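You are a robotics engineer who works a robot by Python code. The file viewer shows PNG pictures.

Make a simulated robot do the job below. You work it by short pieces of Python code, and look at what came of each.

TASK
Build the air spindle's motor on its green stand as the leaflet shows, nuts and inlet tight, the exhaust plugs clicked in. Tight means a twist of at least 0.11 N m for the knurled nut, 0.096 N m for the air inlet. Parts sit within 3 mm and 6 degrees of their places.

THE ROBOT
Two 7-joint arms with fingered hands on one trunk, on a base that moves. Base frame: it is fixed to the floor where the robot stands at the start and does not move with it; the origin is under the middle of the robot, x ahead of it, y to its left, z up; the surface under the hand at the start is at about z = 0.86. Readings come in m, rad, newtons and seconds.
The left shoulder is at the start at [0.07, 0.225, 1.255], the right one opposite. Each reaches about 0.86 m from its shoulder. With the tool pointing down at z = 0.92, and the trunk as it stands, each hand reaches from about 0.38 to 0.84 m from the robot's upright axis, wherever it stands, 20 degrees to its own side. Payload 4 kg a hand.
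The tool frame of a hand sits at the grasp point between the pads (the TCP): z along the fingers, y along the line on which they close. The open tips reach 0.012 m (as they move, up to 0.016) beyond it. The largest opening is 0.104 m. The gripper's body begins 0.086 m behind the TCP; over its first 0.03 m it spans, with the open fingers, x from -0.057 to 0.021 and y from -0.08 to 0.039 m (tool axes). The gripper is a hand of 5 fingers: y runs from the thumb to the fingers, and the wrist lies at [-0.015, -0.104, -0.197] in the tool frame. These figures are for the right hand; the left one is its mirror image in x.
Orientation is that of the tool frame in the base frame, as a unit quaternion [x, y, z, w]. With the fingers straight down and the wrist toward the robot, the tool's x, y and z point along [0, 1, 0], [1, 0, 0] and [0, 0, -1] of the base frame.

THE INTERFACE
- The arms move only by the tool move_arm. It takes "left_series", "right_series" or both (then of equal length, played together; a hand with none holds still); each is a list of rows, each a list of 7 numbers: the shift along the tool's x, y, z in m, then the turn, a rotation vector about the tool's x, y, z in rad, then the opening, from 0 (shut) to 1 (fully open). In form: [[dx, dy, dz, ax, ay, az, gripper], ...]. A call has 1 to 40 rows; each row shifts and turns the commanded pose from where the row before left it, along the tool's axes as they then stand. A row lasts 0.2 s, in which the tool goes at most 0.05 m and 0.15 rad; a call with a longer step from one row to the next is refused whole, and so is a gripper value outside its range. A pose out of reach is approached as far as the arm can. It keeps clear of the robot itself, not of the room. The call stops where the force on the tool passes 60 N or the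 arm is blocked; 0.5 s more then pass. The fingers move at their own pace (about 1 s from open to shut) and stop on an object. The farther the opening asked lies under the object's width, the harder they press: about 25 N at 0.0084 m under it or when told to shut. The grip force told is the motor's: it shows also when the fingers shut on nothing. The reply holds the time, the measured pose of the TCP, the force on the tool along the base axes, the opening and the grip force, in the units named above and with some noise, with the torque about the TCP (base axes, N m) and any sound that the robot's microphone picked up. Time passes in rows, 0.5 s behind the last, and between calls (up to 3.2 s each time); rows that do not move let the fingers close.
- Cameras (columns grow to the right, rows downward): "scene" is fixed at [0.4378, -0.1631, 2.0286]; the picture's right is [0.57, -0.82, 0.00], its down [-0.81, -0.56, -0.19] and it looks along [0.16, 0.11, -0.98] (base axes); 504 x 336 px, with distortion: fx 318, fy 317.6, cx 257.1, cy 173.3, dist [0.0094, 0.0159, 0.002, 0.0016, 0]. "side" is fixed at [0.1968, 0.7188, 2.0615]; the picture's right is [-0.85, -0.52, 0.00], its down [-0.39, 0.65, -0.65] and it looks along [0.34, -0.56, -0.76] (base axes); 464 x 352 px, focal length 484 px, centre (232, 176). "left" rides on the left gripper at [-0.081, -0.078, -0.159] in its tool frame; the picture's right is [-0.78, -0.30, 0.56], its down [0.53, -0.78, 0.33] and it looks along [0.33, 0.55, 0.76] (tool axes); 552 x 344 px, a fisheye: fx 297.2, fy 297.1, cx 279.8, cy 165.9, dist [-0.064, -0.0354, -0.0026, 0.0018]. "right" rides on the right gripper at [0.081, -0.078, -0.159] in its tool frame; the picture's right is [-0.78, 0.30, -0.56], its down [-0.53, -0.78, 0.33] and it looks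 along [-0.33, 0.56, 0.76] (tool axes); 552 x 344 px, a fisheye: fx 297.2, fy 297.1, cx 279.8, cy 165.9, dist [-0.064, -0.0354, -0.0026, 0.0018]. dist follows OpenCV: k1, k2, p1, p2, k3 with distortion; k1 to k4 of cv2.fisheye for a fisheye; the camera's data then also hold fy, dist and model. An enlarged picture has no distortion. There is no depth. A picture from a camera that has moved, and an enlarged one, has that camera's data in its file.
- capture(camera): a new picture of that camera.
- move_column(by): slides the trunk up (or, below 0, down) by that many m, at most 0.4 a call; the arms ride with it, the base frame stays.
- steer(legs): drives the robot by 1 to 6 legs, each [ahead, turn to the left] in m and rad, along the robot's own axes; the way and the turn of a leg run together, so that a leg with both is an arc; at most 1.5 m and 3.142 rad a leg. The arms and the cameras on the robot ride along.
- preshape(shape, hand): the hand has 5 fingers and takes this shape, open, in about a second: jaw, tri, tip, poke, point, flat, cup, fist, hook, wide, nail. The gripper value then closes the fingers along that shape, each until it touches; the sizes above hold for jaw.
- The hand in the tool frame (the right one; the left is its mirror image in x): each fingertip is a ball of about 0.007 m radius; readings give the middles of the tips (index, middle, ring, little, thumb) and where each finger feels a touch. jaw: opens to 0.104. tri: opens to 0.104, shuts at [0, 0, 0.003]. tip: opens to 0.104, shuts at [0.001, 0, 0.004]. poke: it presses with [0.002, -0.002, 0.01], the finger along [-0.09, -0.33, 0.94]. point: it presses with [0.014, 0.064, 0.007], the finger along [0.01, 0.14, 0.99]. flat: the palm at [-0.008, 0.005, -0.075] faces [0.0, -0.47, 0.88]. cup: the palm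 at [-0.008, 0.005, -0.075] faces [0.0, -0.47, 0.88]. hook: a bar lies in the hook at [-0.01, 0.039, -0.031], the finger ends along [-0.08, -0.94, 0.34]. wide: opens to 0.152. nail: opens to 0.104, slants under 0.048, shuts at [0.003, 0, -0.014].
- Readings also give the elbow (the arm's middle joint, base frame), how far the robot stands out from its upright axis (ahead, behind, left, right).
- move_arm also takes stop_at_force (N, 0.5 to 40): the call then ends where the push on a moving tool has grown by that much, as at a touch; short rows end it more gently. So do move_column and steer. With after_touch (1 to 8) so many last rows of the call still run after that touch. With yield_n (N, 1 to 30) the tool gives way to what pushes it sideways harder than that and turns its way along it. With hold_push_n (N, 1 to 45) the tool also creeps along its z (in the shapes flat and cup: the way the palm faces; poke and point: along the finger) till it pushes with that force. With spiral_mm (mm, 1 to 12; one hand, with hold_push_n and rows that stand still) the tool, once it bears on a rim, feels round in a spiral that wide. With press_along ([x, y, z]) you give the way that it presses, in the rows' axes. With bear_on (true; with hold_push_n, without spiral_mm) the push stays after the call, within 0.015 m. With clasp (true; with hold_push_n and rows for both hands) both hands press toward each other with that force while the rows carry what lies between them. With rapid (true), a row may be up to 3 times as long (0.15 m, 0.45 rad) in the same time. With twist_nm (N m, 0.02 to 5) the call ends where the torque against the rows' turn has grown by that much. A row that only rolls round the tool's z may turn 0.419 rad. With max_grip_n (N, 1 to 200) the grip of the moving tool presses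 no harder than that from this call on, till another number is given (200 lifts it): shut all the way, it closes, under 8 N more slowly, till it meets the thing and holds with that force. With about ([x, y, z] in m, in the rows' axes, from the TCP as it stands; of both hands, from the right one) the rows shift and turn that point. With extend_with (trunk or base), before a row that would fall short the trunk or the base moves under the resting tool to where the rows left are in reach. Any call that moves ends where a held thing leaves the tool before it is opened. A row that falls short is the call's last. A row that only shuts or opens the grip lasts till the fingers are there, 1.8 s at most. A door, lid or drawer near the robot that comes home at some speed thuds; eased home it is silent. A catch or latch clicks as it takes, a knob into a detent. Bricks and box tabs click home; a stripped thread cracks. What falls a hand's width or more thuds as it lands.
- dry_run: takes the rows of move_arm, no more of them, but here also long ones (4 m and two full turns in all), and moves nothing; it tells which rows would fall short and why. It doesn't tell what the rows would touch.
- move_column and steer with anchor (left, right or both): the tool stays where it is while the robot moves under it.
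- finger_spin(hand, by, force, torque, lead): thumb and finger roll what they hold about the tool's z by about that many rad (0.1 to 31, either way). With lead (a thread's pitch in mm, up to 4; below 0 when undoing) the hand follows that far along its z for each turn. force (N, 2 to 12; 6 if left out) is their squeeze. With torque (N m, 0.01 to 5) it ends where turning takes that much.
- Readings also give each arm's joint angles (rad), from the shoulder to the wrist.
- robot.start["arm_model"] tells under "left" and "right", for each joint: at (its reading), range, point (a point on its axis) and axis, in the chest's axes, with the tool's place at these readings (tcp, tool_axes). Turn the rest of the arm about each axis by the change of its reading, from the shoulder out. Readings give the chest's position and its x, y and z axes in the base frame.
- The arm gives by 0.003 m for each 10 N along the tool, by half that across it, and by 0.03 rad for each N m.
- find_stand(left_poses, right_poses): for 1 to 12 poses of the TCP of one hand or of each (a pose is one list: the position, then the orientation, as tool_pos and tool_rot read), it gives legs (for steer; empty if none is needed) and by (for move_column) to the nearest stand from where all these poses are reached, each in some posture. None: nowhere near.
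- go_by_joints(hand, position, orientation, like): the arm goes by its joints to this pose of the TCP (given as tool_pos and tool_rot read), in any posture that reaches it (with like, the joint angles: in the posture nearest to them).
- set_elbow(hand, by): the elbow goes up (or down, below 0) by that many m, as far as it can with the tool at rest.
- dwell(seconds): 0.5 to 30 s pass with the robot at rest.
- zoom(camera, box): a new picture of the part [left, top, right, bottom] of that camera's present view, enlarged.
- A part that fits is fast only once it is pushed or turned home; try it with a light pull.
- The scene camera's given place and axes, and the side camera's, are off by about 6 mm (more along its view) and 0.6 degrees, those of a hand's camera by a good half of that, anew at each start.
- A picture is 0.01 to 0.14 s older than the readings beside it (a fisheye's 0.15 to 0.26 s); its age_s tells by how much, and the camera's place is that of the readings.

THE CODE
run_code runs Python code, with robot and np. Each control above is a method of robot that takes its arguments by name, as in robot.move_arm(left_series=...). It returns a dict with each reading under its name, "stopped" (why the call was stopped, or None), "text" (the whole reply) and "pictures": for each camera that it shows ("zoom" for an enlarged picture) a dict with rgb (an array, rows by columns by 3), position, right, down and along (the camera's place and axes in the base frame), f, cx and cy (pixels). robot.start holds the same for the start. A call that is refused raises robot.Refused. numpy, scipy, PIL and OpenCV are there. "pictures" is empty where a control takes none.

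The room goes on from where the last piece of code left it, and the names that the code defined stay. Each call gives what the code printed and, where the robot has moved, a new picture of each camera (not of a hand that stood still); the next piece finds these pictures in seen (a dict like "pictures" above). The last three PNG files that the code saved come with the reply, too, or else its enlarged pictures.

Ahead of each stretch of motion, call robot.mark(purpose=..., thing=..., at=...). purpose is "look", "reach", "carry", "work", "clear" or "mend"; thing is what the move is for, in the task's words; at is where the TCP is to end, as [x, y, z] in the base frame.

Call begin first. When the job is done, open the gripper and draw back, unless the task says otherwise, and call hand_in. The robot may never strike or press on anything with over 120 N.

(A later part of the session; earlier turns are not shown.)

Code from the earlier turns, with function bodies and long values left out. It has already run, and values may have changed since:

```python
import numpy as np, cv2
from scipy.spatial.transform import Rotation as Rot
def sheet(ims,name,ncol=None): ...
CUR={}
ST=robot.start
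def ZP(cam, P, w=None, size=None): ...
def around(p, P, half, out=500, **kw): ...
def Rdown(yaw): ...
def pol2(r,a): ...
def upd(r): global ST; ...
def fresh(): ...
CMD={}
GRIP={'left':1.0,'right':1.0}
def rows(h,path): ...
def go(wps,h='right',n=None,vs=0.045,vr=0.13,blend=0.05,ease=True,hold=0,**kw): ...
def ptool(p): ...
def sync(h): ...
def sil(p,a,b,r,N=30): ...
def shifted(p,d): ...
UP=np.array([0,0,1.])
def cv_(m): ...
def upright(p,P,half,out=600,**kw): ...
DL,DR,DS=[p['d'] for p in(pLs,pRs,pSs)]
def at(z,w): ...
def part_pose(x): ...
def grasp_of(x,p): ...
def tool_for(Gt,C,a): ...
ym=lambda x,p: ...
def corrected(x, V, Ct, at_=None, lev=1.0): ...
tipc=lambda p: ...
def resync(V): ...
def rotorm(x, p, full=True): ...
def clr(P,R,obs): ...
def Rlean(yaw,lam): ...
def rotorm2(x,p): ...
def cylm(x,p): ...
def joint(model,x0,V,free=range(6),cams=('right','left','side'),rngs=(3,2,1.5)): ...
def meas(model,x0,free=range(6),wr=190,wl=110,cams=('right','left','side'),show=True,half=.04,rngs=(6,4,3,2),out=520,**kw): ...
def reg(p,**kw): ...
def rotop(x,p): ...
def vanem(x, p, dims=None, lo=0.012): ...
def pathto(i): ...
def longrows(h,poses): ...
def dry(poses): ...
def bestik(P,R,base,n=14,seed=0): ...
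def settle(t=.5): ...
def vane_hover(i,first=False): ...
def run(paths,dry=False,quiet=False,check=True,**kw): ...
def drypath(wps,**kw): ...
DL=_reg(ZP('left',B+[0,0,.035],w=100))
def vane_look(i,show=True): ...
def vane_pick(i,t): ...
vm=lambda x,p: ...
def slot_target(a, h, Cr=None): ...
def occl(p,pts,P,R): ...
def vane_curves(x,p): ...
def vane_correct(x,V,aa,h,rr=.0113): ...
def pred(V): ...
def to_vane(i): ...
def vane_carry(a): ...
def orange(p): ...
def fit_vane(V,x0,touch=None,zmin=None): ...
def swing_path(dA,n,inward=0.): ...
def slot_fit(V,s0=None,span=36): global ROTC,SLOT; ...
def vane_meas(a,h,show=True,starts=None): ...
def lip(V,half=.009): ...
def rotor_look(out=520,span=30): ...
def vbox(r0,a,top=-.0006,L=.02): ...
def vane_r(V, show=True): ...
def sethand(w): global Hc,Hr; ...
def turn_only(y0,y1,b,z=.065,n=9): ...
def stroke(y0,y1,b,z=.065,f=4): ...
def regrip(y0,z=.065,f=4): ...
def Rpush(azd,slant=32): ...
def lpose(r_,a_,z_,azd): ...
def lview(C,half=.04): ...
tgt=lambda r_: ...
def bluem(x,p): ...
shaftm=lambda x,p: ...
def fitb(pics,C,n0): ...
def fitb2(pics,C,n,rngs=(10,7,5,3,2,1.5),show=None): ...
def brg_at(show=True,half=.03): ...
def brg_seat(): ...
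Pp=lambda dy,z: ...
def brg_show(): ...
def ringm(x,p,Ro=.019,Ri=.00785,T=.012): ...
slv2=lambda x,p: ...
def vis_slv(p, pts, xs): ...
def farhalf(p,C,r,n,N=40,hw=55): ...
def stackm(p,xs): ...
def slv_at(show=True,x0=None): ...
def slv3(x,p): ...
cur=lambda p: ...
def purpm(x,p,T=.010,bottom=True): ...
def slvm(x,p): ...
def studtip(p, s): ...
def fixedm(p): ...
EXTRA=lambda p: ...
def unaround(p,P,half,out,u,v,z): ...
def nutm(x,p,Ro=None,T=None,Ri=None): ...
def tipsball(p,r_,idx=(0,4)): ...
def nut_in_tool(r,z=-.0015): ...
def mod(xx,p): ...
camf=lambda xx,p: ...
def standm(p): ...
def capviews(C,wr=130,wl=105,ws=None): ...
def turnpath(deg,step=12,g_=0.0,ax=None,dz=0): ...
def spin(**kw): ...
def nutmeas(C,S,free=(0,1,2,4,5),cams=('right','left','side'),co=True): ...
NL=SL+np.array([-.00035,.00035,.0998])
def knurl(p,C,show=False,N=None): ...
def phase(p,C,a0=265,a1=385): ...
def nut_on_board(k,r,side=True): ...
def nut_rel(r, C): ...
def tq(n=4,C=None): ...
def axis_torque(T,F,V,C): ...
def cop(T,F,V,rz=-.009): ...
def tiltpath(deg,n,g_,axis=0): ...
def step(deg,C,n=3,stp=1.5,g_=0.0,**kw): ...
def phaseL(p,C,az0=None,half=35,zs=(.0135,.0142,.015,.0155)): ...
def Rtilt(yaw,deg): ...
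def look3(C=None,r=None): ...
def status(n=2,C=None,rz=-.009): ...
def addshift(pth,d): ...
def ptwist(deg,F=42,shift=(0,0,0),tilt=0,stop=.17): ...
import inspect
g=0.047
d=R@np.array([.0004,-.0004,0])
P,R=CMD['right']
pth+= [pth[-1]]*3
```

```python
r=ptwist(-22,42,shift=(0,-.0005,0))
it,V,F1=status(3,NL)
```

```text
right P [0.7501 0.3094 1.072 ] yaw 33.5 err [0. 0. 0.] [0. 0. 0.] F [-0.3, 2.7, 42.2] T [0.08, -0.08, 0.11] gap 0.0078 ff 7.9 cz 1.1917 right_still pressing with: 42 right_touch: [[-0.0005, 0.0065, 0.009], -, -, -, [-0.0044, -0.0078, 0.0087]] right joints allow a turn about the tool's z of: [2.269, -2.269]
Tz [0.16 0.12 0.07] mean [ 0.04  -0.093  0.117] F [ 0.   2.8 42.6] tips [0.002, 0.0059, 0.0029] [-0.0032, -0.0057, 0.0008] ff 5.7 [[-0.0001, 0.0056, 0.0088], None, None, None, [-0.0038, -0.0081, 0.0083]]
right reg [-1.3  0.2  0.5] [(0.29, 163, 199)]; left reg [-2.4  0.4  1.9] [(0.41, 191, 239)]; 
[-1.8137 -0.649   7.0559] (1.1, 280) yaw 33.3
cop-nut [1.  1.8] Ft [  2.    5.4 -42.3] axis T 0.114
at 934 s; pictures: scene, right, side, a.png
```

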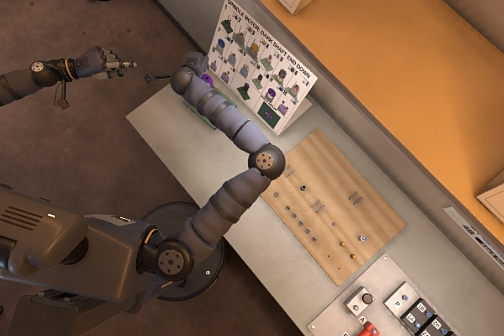

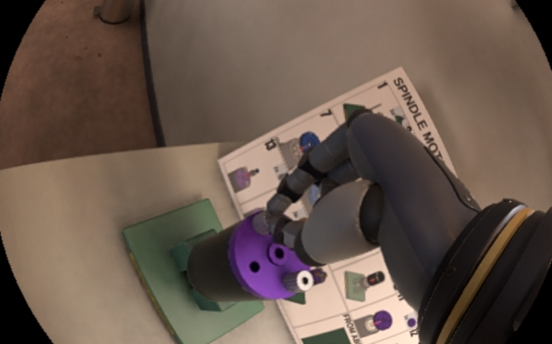

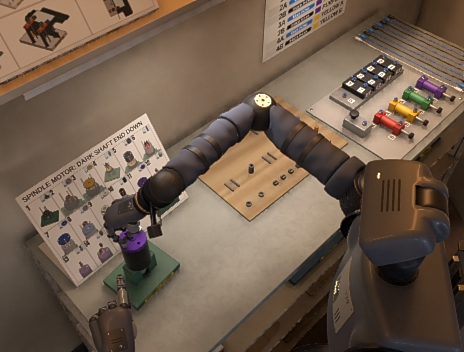

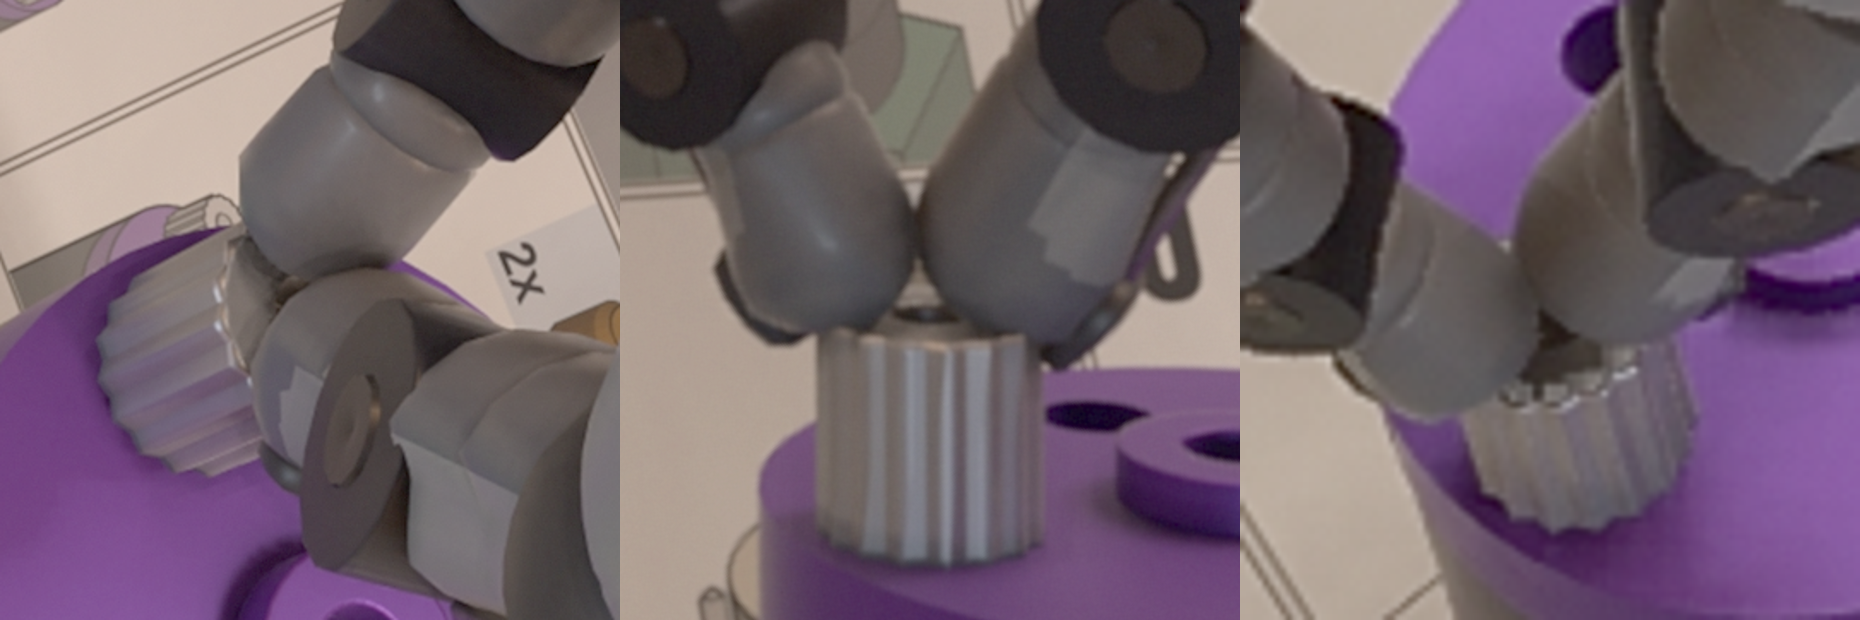

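```python
r=ptwist(-13,42,shift=(0,.0012,0))
it,V,F1=status(3,NL)
```

```text
right P [0.7495 0.3109 1.0713] yaw 20.6 err [0. 0. 0.] [-0.25 -0.33  0.05] F [0.8, 3.5, 41.8] T [-0.08, -0.04, 0.07] gap 0.0081 ff 8.9 cz 1.1917 right_still pressing with: 42 right_touch: [[-0.0017, 0.006, 0.009], -, -, -, [-0.0062, -0.0078, 0.0082]] right joints allow a turn about the tool's z of: [2.094, -2.443]
Tz [0.15 0.12 0.1 ] mean [-0.06  -0.05   0.123] F [ 0.4  3.7 41.6] tips [0.002, 0.0059, 0.0029] [-0.0065, -0.0068, -0.0001] ff 8.0 [[0.0001, 0.0058, 0.0082], None, None, None, [-0.0062, -0.0086, 0.0085]]
right reg [-2.3  0.5 -0.7] [(0.28, 156, 186)]; left reg [-2.4  0.5  1.9] [(0.38, 191, 241)]; 
[-3.4069 -1.0883  6.5343] (1.0, 276) yaw 20.6
cop-nut [1.  0.5] Ft [  2.9   5.7 -41.3] axis T 0.119
at 938 s; pictures: scene, right, side, a.png
```

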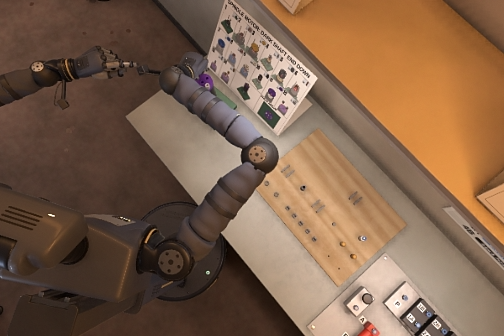

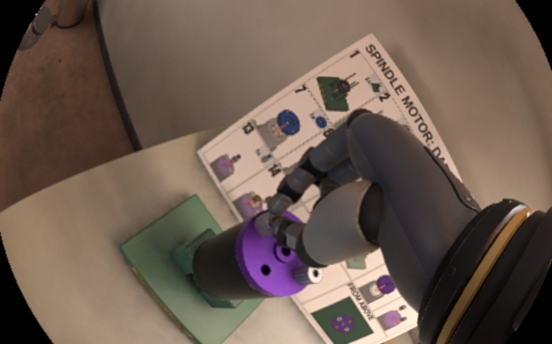

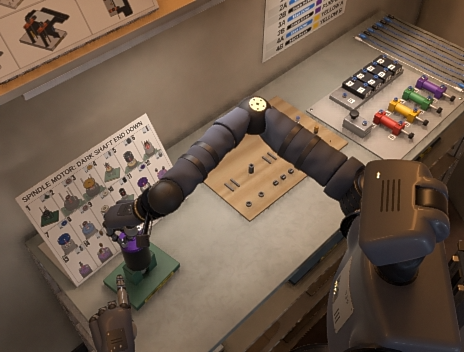

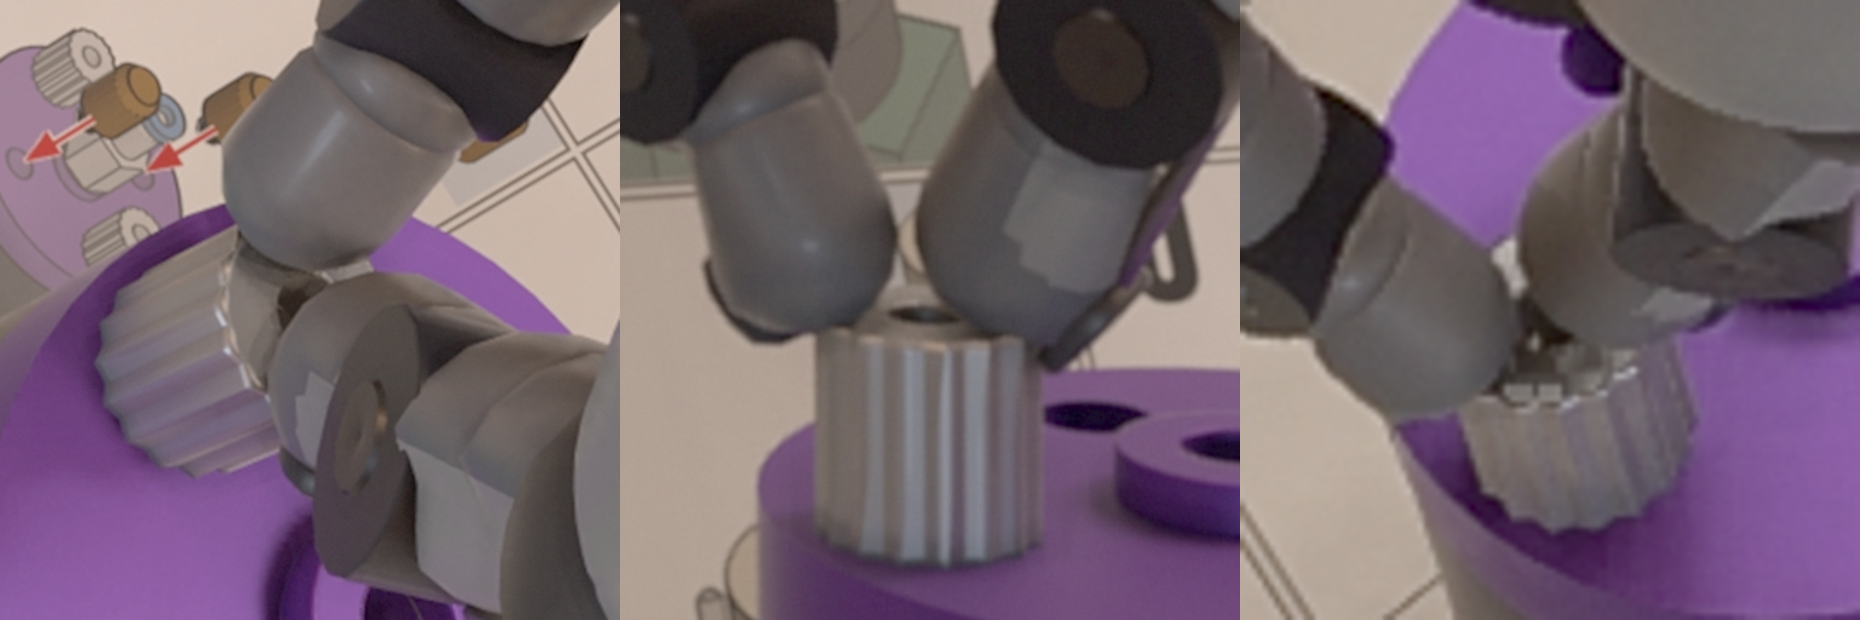

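```python
g=0.079
P,R=CMD['right']
pth=addshift([(P,R,g)]*4,[0,.0015,0])
r=run({'right':pth},hold_push_n=42,bear_on=True,check=False)
it,V,F1=status(3,NL)
```

```text
right P [0.751  0.3113 1.0711] yaw 20.3 err [0. 0. 0.] [-0.59 -0.23 -0.22] F [-1.3, -0.6, 41.8] T [-0.15, -0.01, 0.05] gap 0.0122 ff 10.8 cz 1.1917 right_still pressing with: 42 right_touch: [[-0.0005, 0.007, 0.0076], -, -, -, [-0.0053, -0.0069, 0.008]] right joints allow a turn about the tool's z of: [2.094, -2.443]
Tz [0.06 0.07 0.05] mean [-0.14  -0.053  0.06 ] F [-1.5  0.6 42.2] tips [0.002, 0.0074, 0.0018] [-0.0065, -0.0068, -0.0001] ff 7.3 [[-0.001, 0.0066, 0.0082], None, None, None, [-0.0052, -0.0067, 0.0077]]
right reg [-1.5  0.  -0.5] [(0.27, 164, 195)]; left reg [-2.7  0.6  1.8] [(0.34, 193, 238)]; 
[-3.6617 -0.4375  5.9772] (0.8, 289) yaw 20.4
cop-nut [ 0.  -0.1] Ft [  0.5   2.6 -42.1] axis T 0.065
at 940 s; pictures: scene, side, a.png
```

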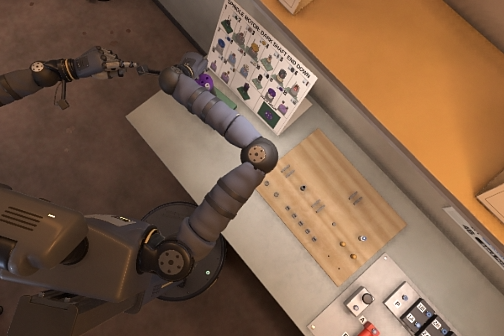

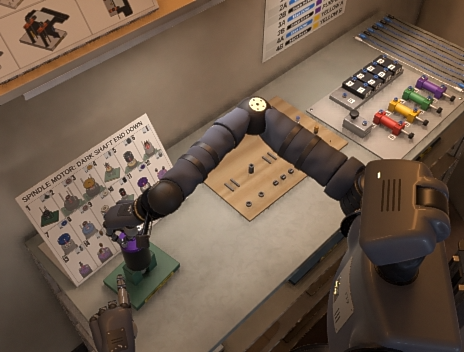

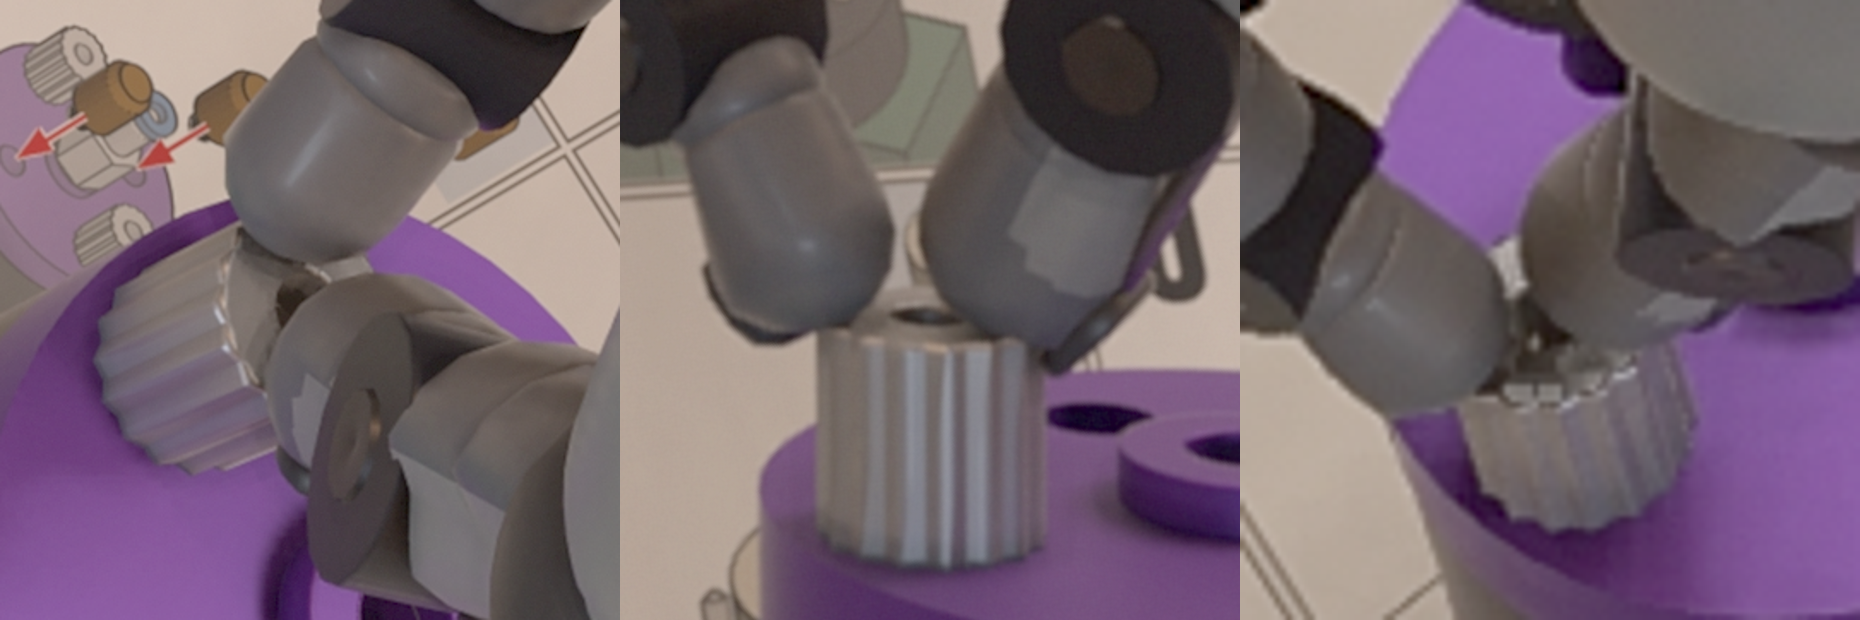

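```python
r=ptwist(-12,44,shift=(-.0005,0.0003,0))
it,V,F1=status(3,NL)
```

```text
right P [0.7507 0.3123 1.071 ] yaw 8.2 err [0. 0. 0.] [0. 0. 0.] F [-2.1, 0.1, 44.8] T [-0.25, 0.02, 0.05] gap 0.0096 ff 7.6 cz 1.1916 right_still pressing with: 44 right_touch: [[0.0006, 0.0068, 0.0077], -, -, -, [-0.0081, -0.0055, 0.0075]] right joints allow a turn about the tool's z of: [1.745, -2.618]
Tz [0.07 0.09 0.07] mean [-0.227  0.01   0.077] F [-1.6  1.3 44.7] tips [0.0021, 0.0088, 0.0012] [-0.0086, -0.0035, -0.0002] ff 5.6 [[0.0, 0.0073, 0.0071], None, None, None, [-0.0081, -0.0061, 0.0073]]
right reg [-0.5  0.4 -0.9] [(0.26, 148, 178)]; left reg [-2.9  1.4  1. ] [(0.35, 201, 240)]; 
[-4.2754  0.2666  5.2677] (1.2, 267) yaw 8.2
cop-nut [-0.9 -1.7] Ft [  0.8   2.6 -44.7] axis T 0.082
at 944 s; pictures: scene, right, side, a.png
```

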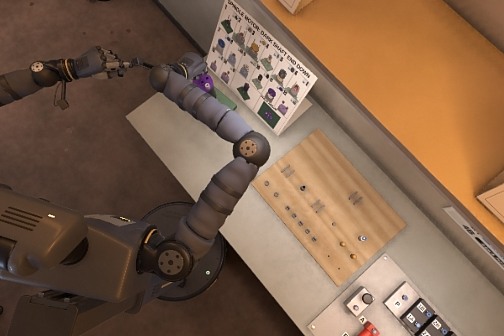

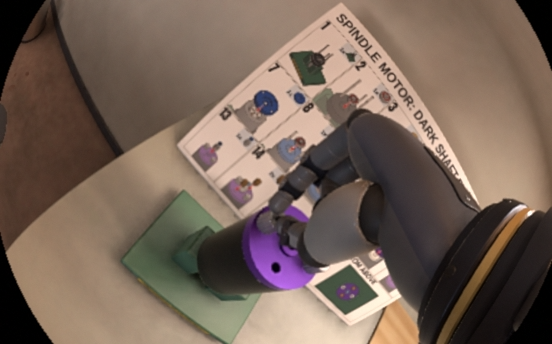

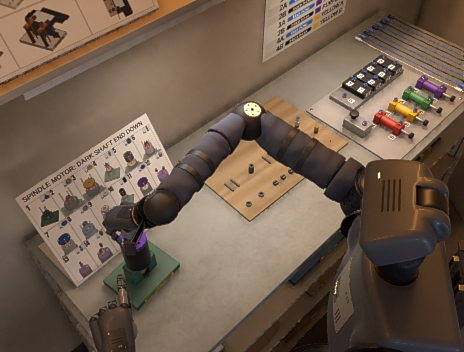

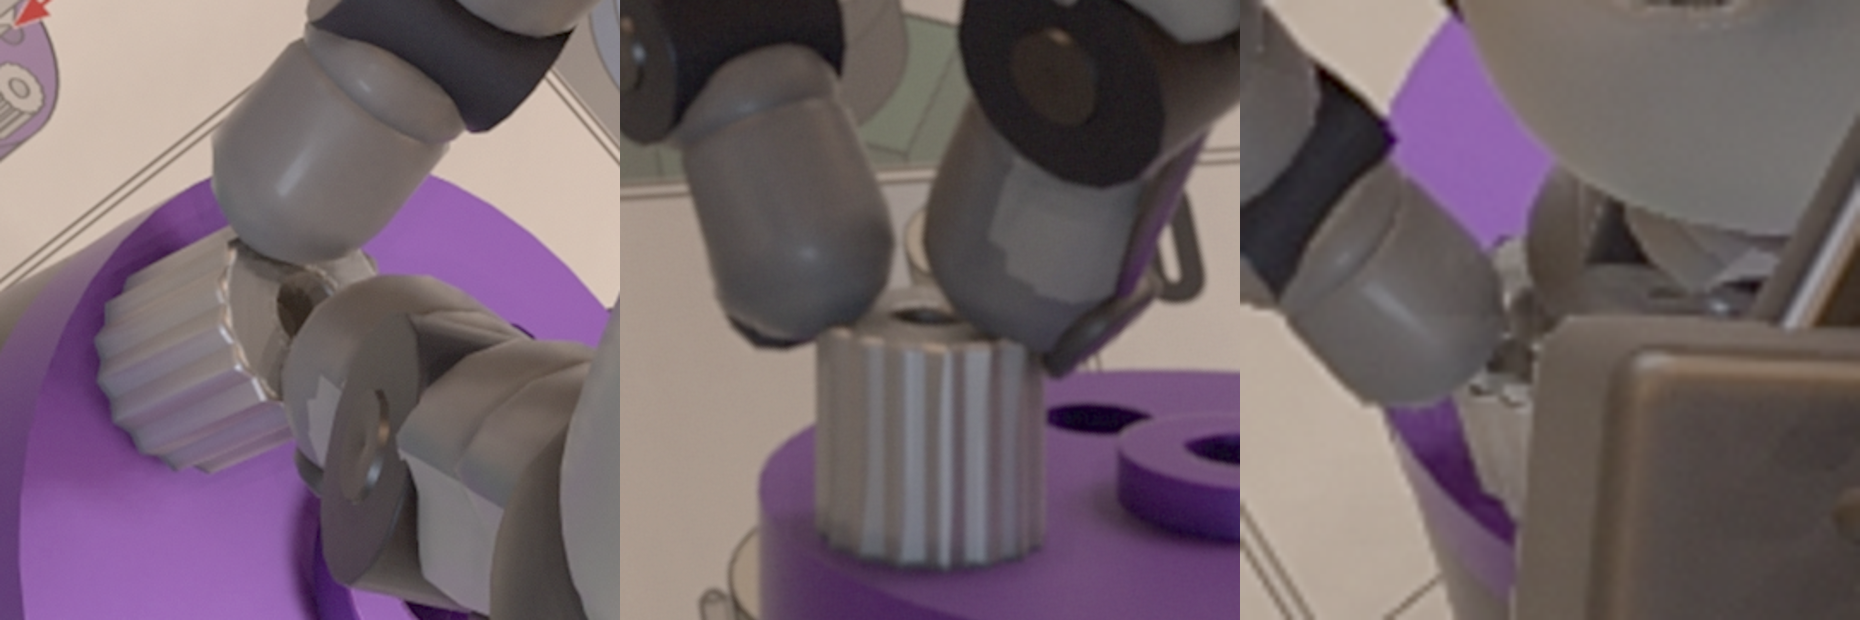

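```python
g=0.111
P,R=CMD['right']
pth=addshift([(P,R,g)]*3,-R[:,0]*.002)
r=run({'right':pth},hold_push_n=44,bear_on=True,check=False)
print(r['right_fingertips'])
it,V,F1=status(3,NL)
```

```text
right P [0.7509 0.3071 1.0693] yaw 8.1 err [0. 0. 0.] [-0.26  0.39 -0.17] F [-3.7, -5.3, 42.5] T [-0.25, 0.19, 0.1] gap 0.0105 ff 0.1 cz 1.191 right_still pressing with: 44 right_touch: [-, -, -, -, [-0.0026, -0.0041, 0.0061]] right joints allow a turn about the tool's z of: [1.92, -2.618]
[[0.0002, 0.0174, 0.0048], [-0.0089, -0.0044, -0.0481], [-0.0251, -0.0076, -0.0552], [-0.0359, -0.0083, -0.0627], [-0.0032, -0.0037, -0.0017]]
Tz [ 0.1  -0.02 -0.09] mean [-0.21   0.203 -0.003] F [-2.4 -6.6 43.5] tips [-0.0001, 0.0141, 0.0036] [-0.0052, -0.0041, -0.0022] ff 7.8 [[0.0009, 0.0106, 0.006], None, None, None, [-0.0043, -0.004, 0.0065]]
right reg [-1.4  0.3 -0.8] [(0.24, 142, 167)]; left reg [-2.3  0.6  1.4] [(0.29, 201, 235)]; 
[0.9669 1.8476 3.7678] (1.4, 305) yaw 8.0
cop-nut [-3.7 -7.2] Ft [ -7.    0.4 -43.5] axis T 0.007
at 947 s; pictures: scene, right, side, a.png
```

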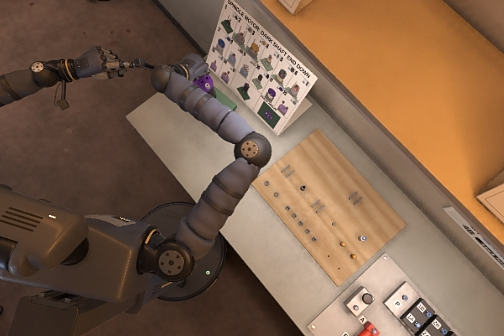

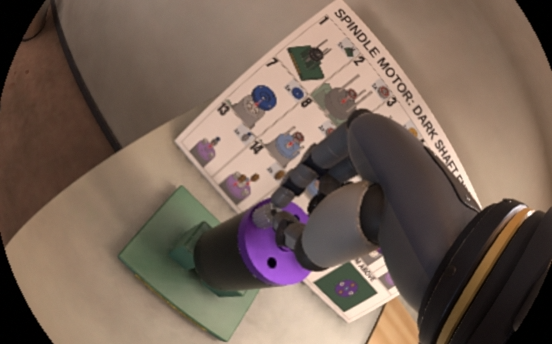

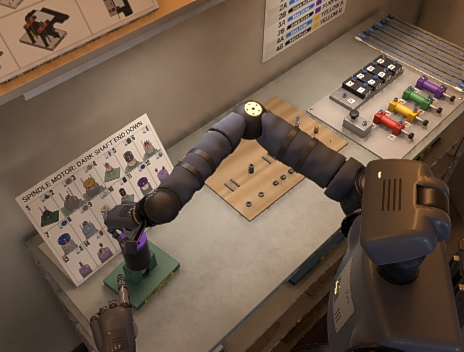

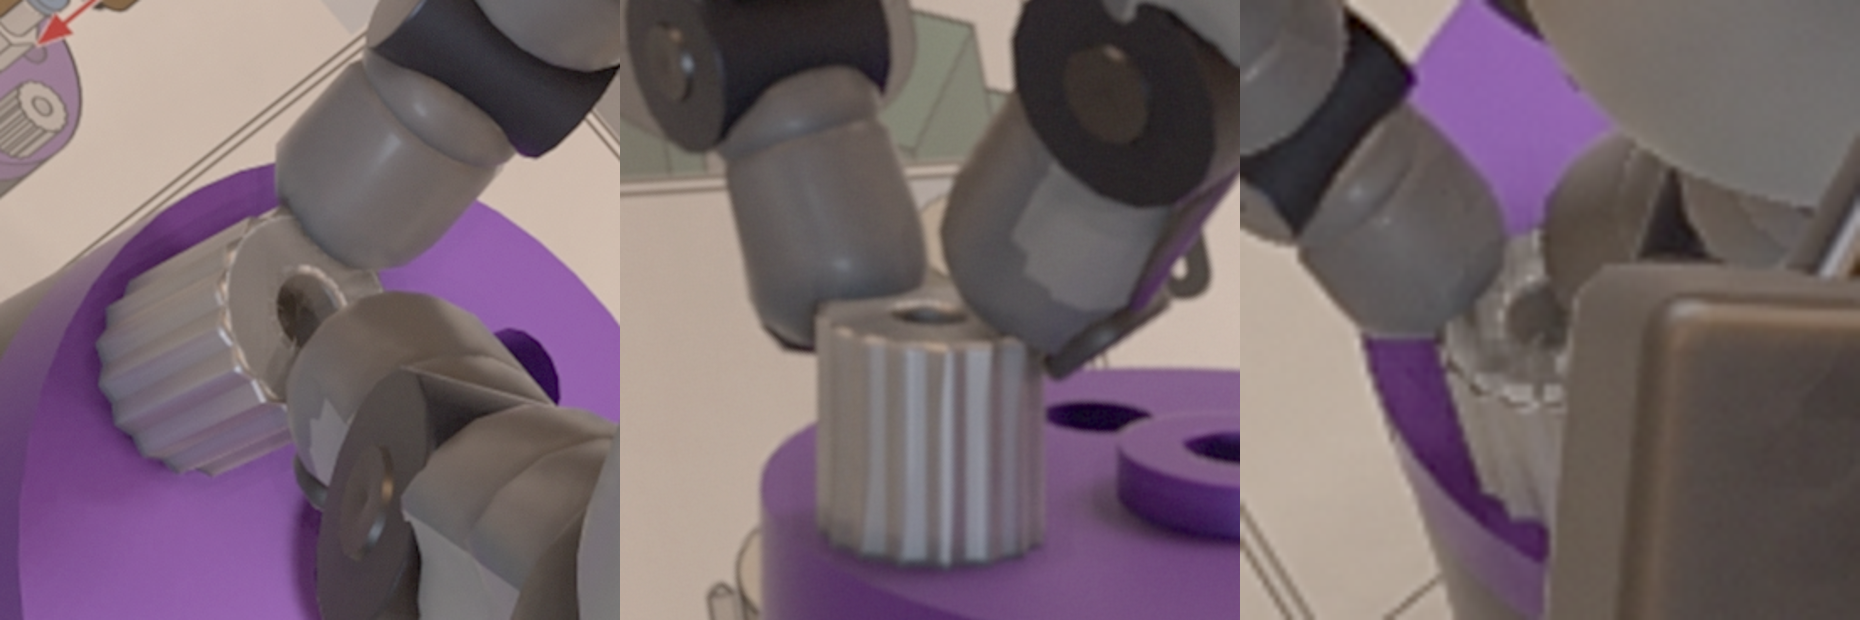

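```python
robot.mark(purpose='mend',thing='left knurled nut',at=[float(v) for v in NL+UP*.028])
P,R=CMD['right']
pth=[(P+UP*z,R,g) for z in (.006,.013,.020,.027,.034,.040,.046,.050,.052)]
r=run({'right':pth},check=False)
it,V=look3(NL); print(ptool(V['right'])[0], r['right_force'], r['right_fingertips'])
```

```text
right P [0.7565 0.3064 1.0774] yaw 8.0 err [0. 0. 0.] [0. 0. 0.] F [-0.1, 0.9, 0.3] T [-0.02, 0.02, 0.01] gap 0.0112 ff 0.1 cz 1.1911 right joints allow a turn about the tool's z of: [1.745, -2.618] stopped in row 7 (right hand): the held thing left the tool; the commanded pose is now the measured one
right reg [-4.4  5.5 12. ] [(0.42, 47, 66)]; left reg [-2.4 -0.   1.4] [(0.32, 195, 234)]; 
[-3.9844 -3.859  25.6289] (1.0, 293) yaw 7.8
[0.7529 0.3134 1.0904] [-0.1, 0.9, 0.3] [[0.0003, 0.0127, 0.0035], [-0.0079, -0.0028, -0.047], [-0.025, -0.0077, -0.0554], [-0.0362, -0.0083, -0.062], [-0.0001, -0.0139, 0.0031]]
at 948 s; pictures: scene, right, left, side, a.png
```

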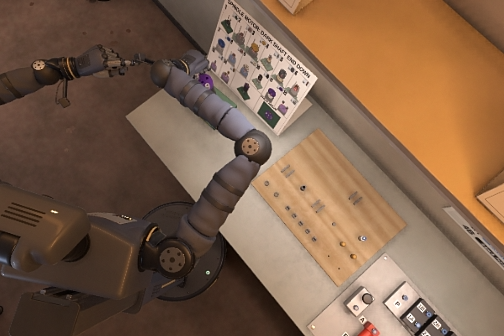

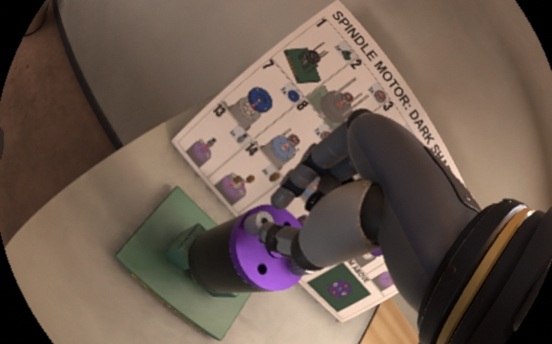

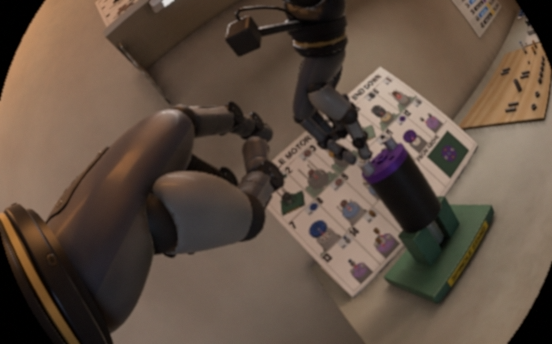

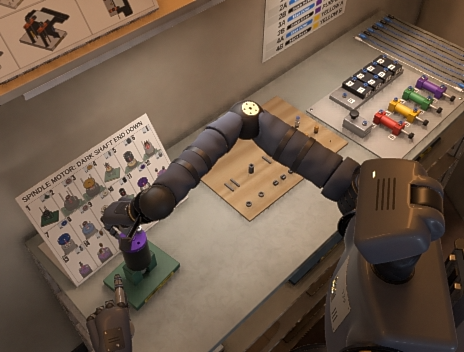

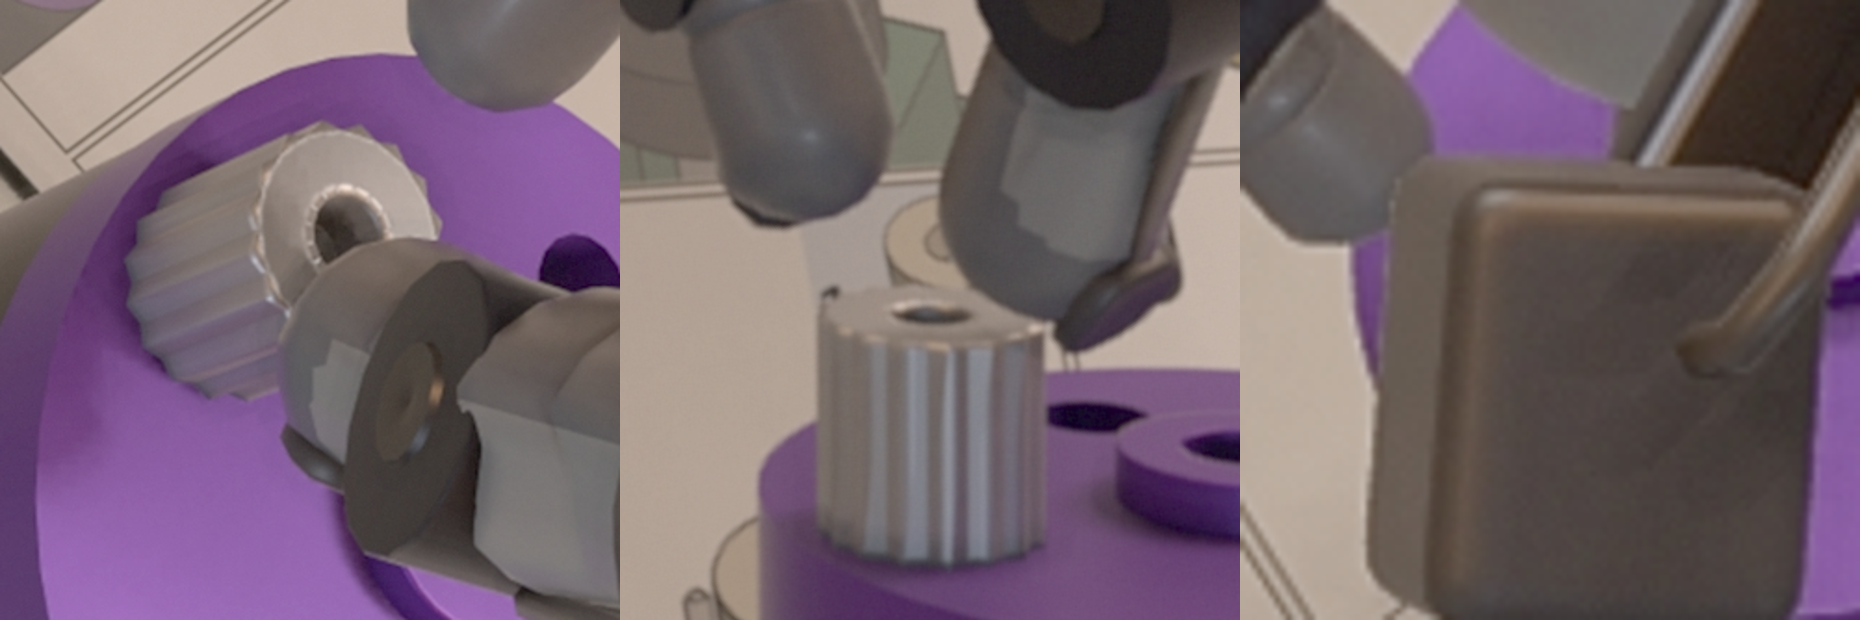

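```python
fT=np.array([-.09,-.33,.94]); fT/=np.linalg.norm(fT)
def Rpoke(yaw,lean=17,inw=8):
    R0=Rdown(yaw); a=np.radians(yaw); nr=np.array([np.cos(a),np.sin(a),0]); t=np.array([np.sin(a),-np.cos(a),0])
    fd=t*np.tan(np.radians(lean))-nr*np.tan(np.radians(inw))-UP; fd/=np.linalg.norm(fd); f0=R0@fT
    v=np.cross(f0,fd); return Rot.from_rotvec(v/np.linalg.norm(v)*np.arcsin(np.linalg.norm(v))).as_matrix()@R0
Pl,Rl=ptool(CUR['left']); tipL=Pl+Rl@np.array([-.014,.064,.0]); print('left tip',tipL, np.array(ST['left_fingertips'])@Rl.T+Pl)
sync('right')
for yaw in (20,30,40,50):
    Rp=Rpoke(yaw); Pp=NL+pol2(.0072,np.radians(yaw))+UP*.007-Rp@np.array([.0026,0,.0034])
    cam_=Pp+Rp@np.array([.081,-.078,-.159]); print(yaw,Pp,'cam',cam_,np.linalg.norm(cam_-tipL),'wrist',Pp+Rp@np.array([-.015,-.104,-.197]))
    print(robot.dry_run(right_series=rows('right',[(Pp+UP*.02,Rp,1.0),(Pp-UP*.025,Rp,1.0)]))['text'][:200])
print(ST['right_joint_angles'] if 'right_joint_angles' in ST else [k for k in ST])
```

```text
left tip [0.6482 0.4269 1.168 ] [[0.6473 0.4276 1.1667]
 [0.5944 0.5039 1.1573]
 [0.6001 0.5189 1.1612]
 [0.6043 0.5304 1.1642]
 [0.6133 0.4516 1.1629]]
20 [0.7583 0.3088 1.0755] cam [0.6182 0.3641 1.199 ] 0.0761802250615389 wrist [0.624  0.2706 1.2497]
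every row is in reach
right fingertips at the last pose, as now bent (base frame): [[0.768, 0.315, 1.047], [0.745, 0.305, 1.095], [0.745, 0.288, 1.107], [0.748, 0.279, 1.114], [0.744, 0.302, 1.044]]
30 [0.7581 0.3101 1.0755] cam [0.6106 0.3401 1.199 ] 0.0995196998542717 wrist [0.6325 0.2491 1.2497]
every row is in reach
right fingertips at the last pose, as now bent (base frame): [[0.766, 0.318, 1.047], [0.745, 0.304, 1.096], [0.748, 0.288, 1.107], [0.753, 0.279, 1.115], [0.745, 0.301, 1.044]]
40 [0.7577 0.3112 1.0755] cam [0.6072 0.3152 1.199 ] 0.12294776147353419 wrist [0.6446 0.2294 1.2497]
every row is in reach
right fingertips at the last pose, as now bent (base frame): [[0.764, 0.321, 1.047], [0.746, 0.303, 1.095], [0.752, 0.288, 1.107], [0.758, 0.28, 1.114], [0.746, 0.301, 1.044]]
50 [0.7571 0.3123 1.0755] cam [0.6082 0.2901 1.199 ] 0.1458801132780568 wrist [0.6599 0.212  1.2497]
every row is in reach
right fingertips at the last pose, as now bent (base frame): [[0.762, 0.323, 1.047], [0.747, 0.303, 1.096], [0.755, 0.289, 1.107], [0.762, 0.282, 1.115], [0.748, 0.3, 1.044]]
['stopped', 'text', 'time_s', 'left_tool_pos', 'left_tool_rot', 'left_force', 'left_torque', 'left_finger_gap', 'left_finger_force', 'left_shape', 'left_fingertips', 'left_joint angles', 'left_elbow', 'right_tool_pos', 'right_tool_rot', 'right_force', 'right_torque', 'right_finger_gap', 'right_finger_force', 'right_shape', 'right_fingertips', 'right_joint angles', 'right_elbow', "right joints allow a turn about the tool's z of", 'trunk travel left (down, up)', 'robot x, y, heading', 'stands out', 'chest position', 'chest axes', 'stopped in row 7 (right hand)', 'pictures']
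at 948 s; pictures: scene, side
```

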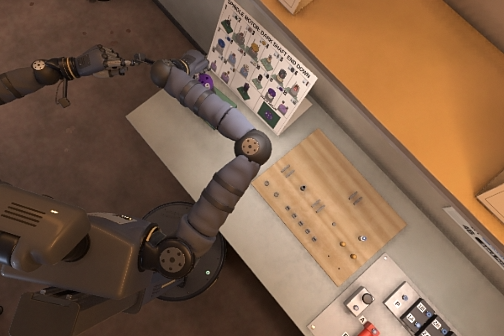

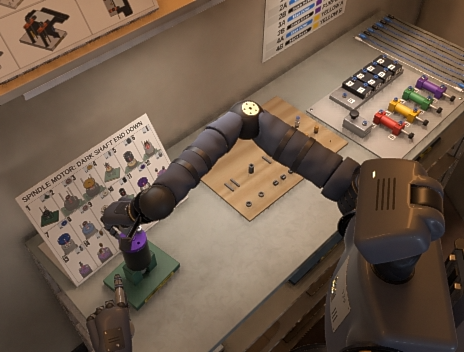

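```python
AL=26; Rp=Rpoke(AL); Pp=NL+pol2(.0072,np.radians(AL))+UP*.007-Rp@np.array([.0026,0,.0034])
robot.mark(purpose='reach',thing='left knurled nut',at=[float(v) for v in Pp+UP*.018])
P,R=CMD['right']
r=go([(P+UP*.008,R,g),(Pp+UP*.020,Rp,g)],vs=.008,vr=.08,blend=.006,hold=0)
r=upd(robot.preshape(shape='poke',hand='right')); GRIP['right']=1.0
print(r['text'])
it,V=look3(NL)
```

```text
right P [0.7565 0.3085 1.0942] yaw 32.1 err [-1.7 -1.1 -1.3] [0.07 0.25 0.24] F [-0.5, 0.3, -0.4] T [-0.02, 0.01, -0.02] gap 0.0111 ff 0.1 cz 1.1913 right joints allow a turn about the tool's z of: [2.443, -2.443]
time_s: 952.2
left_tool_pos: [0.6267, 0.4665, 1.1231]
left_tool_rot: [0.838, 0.376, 0.197, 0.343]
left_force: [0.6, -0.3, -0.7]
left_torque: [0.01, 0.0, 0.01]
left_finger_gap: 0.0961
left_finger_force: 0.1
left_shape: point
left_fingertips: [[-0.0141, 0.0623, 0.0001], [0.0097, -0.0074, -0.0572], [0.0251, -0.009, -0.0629], [0.0368, -0.0103, -0.0674], [-0.0178, 0.0312, -0.0276]]
left_joint angles: [1.758, 0.995, -1.838, 1.827, 0.12, 0.284, 1.414]
left_elbow: [0.1783, 0.7156, 1.222]
right_tool_pos: [0.7564, 0.3086, 1.0941]
right_tool_rot: [0.489, 0.863, 0.029, 0.128]
right_force: [0.3, -0.7, 0.1]
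right_torque: [0.0, 0.0, 0.02]
right_finger_gap: 0.0
right_finger_force: 0.1
right_shape: poke
right_fingertips: [[0.0012, 0.0067, 0.005], [-0.0087, -0.0029, -0.0428], [-0.0248, -0.0069, -0.052], [-0.0387, -0.0091, -0.0549], [0.0115, 0.0006, -0.0385]]
right_joint angles: [1.874, 0.564, -1.73, 1.742, 1.005, -1.285, 1.096]
right_elbow: [0.6063, -0.0555, 1.2756]
trunk travel left (down, up): [-0.686, 0.254]
robot x, y, heading: [0.1333, 0.1612, 0.409]
stands out: [0.671, 0.27, 0.565, 0.453]
chest position: [0.1334, 0.1601, 1.1912]
chest axes: [[0.9164, 0.4003, -0.0001], [-0.4003, 0.9164, 0.0], [0.0001, 0.0001, 1.0]]
right reg [-0.4  1.4 -0.5] [(0.26, 212, 249)]; left reg [-1.   0.   1.4] [(0.3, 198, 233)]; 
[ 6.9231 -8.9235 26.4854] (1.4, 307) yaw 32.0
at 952 s; pictures: scene, right, side, a.png
```

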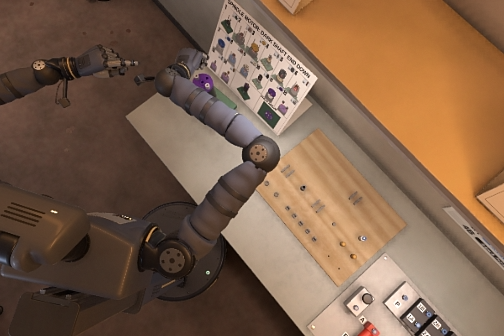

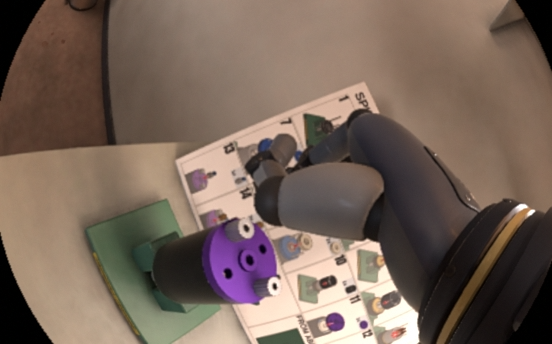

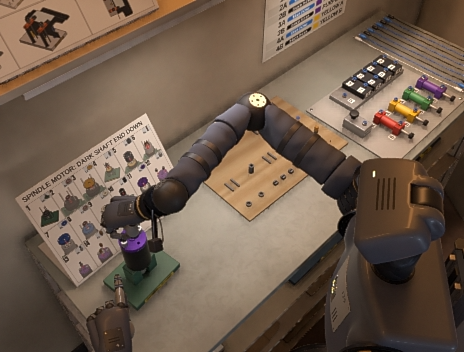

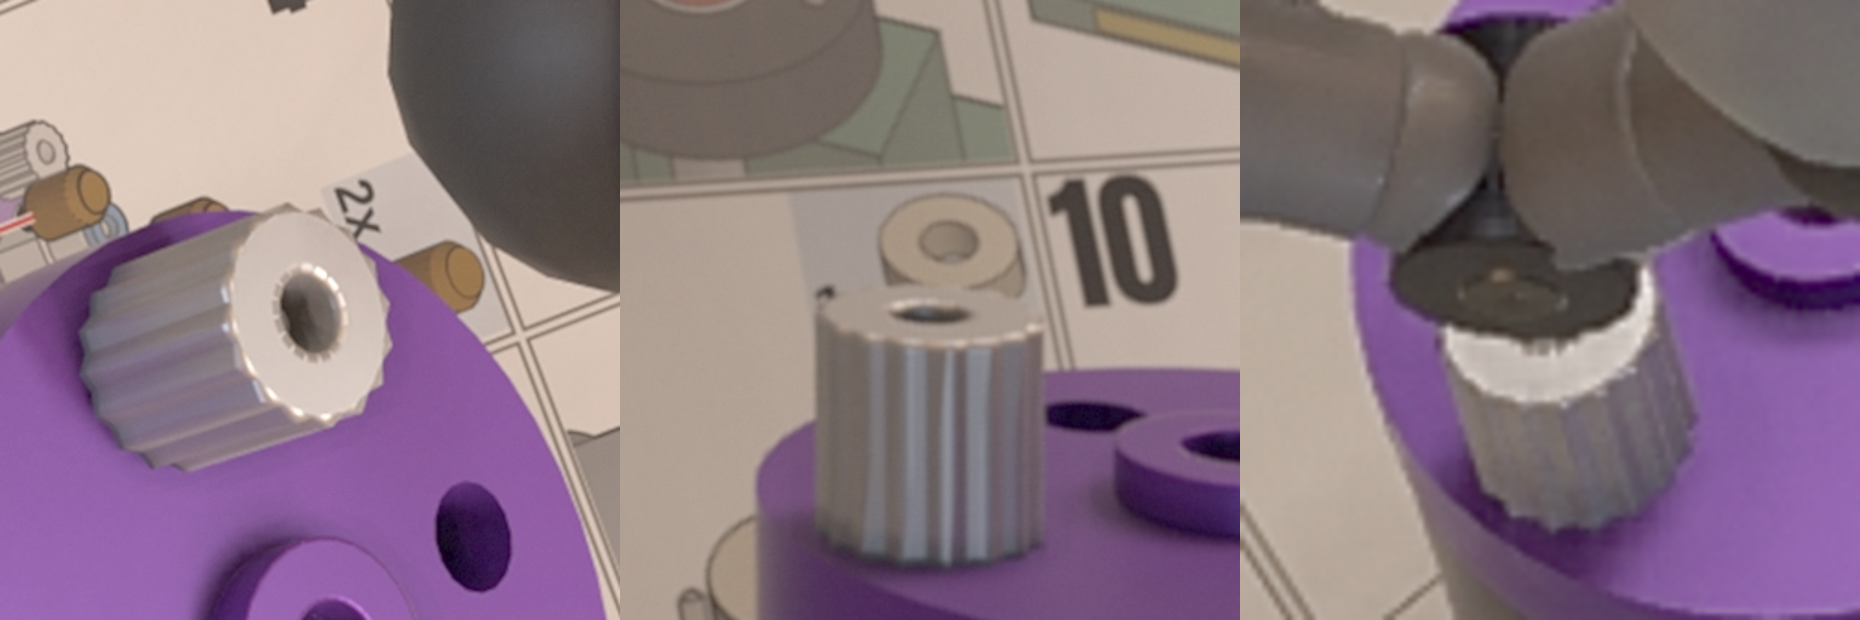

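```python
r=upd(robot.dwell(seconds=.5)); print(r['right_fingertips'])
fresh()
C=NL+UP*.03
pl=shifted(ZP('left',C,w=150),DL); ps=shifted(ZP('side',C),DS)
Pr,Rr=ptool(V['right']); tip=Pr+Rr@np.array(r['right_fingertips'][0]); print((tip-NL)*1e3)
sheet([upright(pl,C,.055,800,gam=.6,curves=cv_(sil(pl,tip-UP*.001,tip+UP*.001,.007,4))),around(ps,C,.055,800,gam=.6)],'a.png')
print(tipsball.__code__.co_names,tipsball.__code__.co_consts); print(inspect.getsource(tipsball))
```

```text
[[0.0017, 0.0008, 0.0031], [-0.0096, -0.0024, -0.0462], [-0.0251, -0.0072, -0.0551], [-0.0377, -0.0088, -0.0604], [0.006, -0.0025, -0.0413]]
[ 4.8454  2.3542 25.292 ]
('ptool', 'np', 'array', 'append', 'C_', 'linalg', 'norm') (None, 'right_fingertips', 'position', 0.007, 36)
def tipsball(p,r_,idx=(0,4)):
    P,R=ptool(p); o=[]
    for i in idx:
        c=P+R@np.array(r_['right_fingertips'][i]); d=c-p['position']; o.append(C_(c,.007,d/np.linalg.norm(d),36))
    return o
at 953 s; pictures: scene, side, a.png
```

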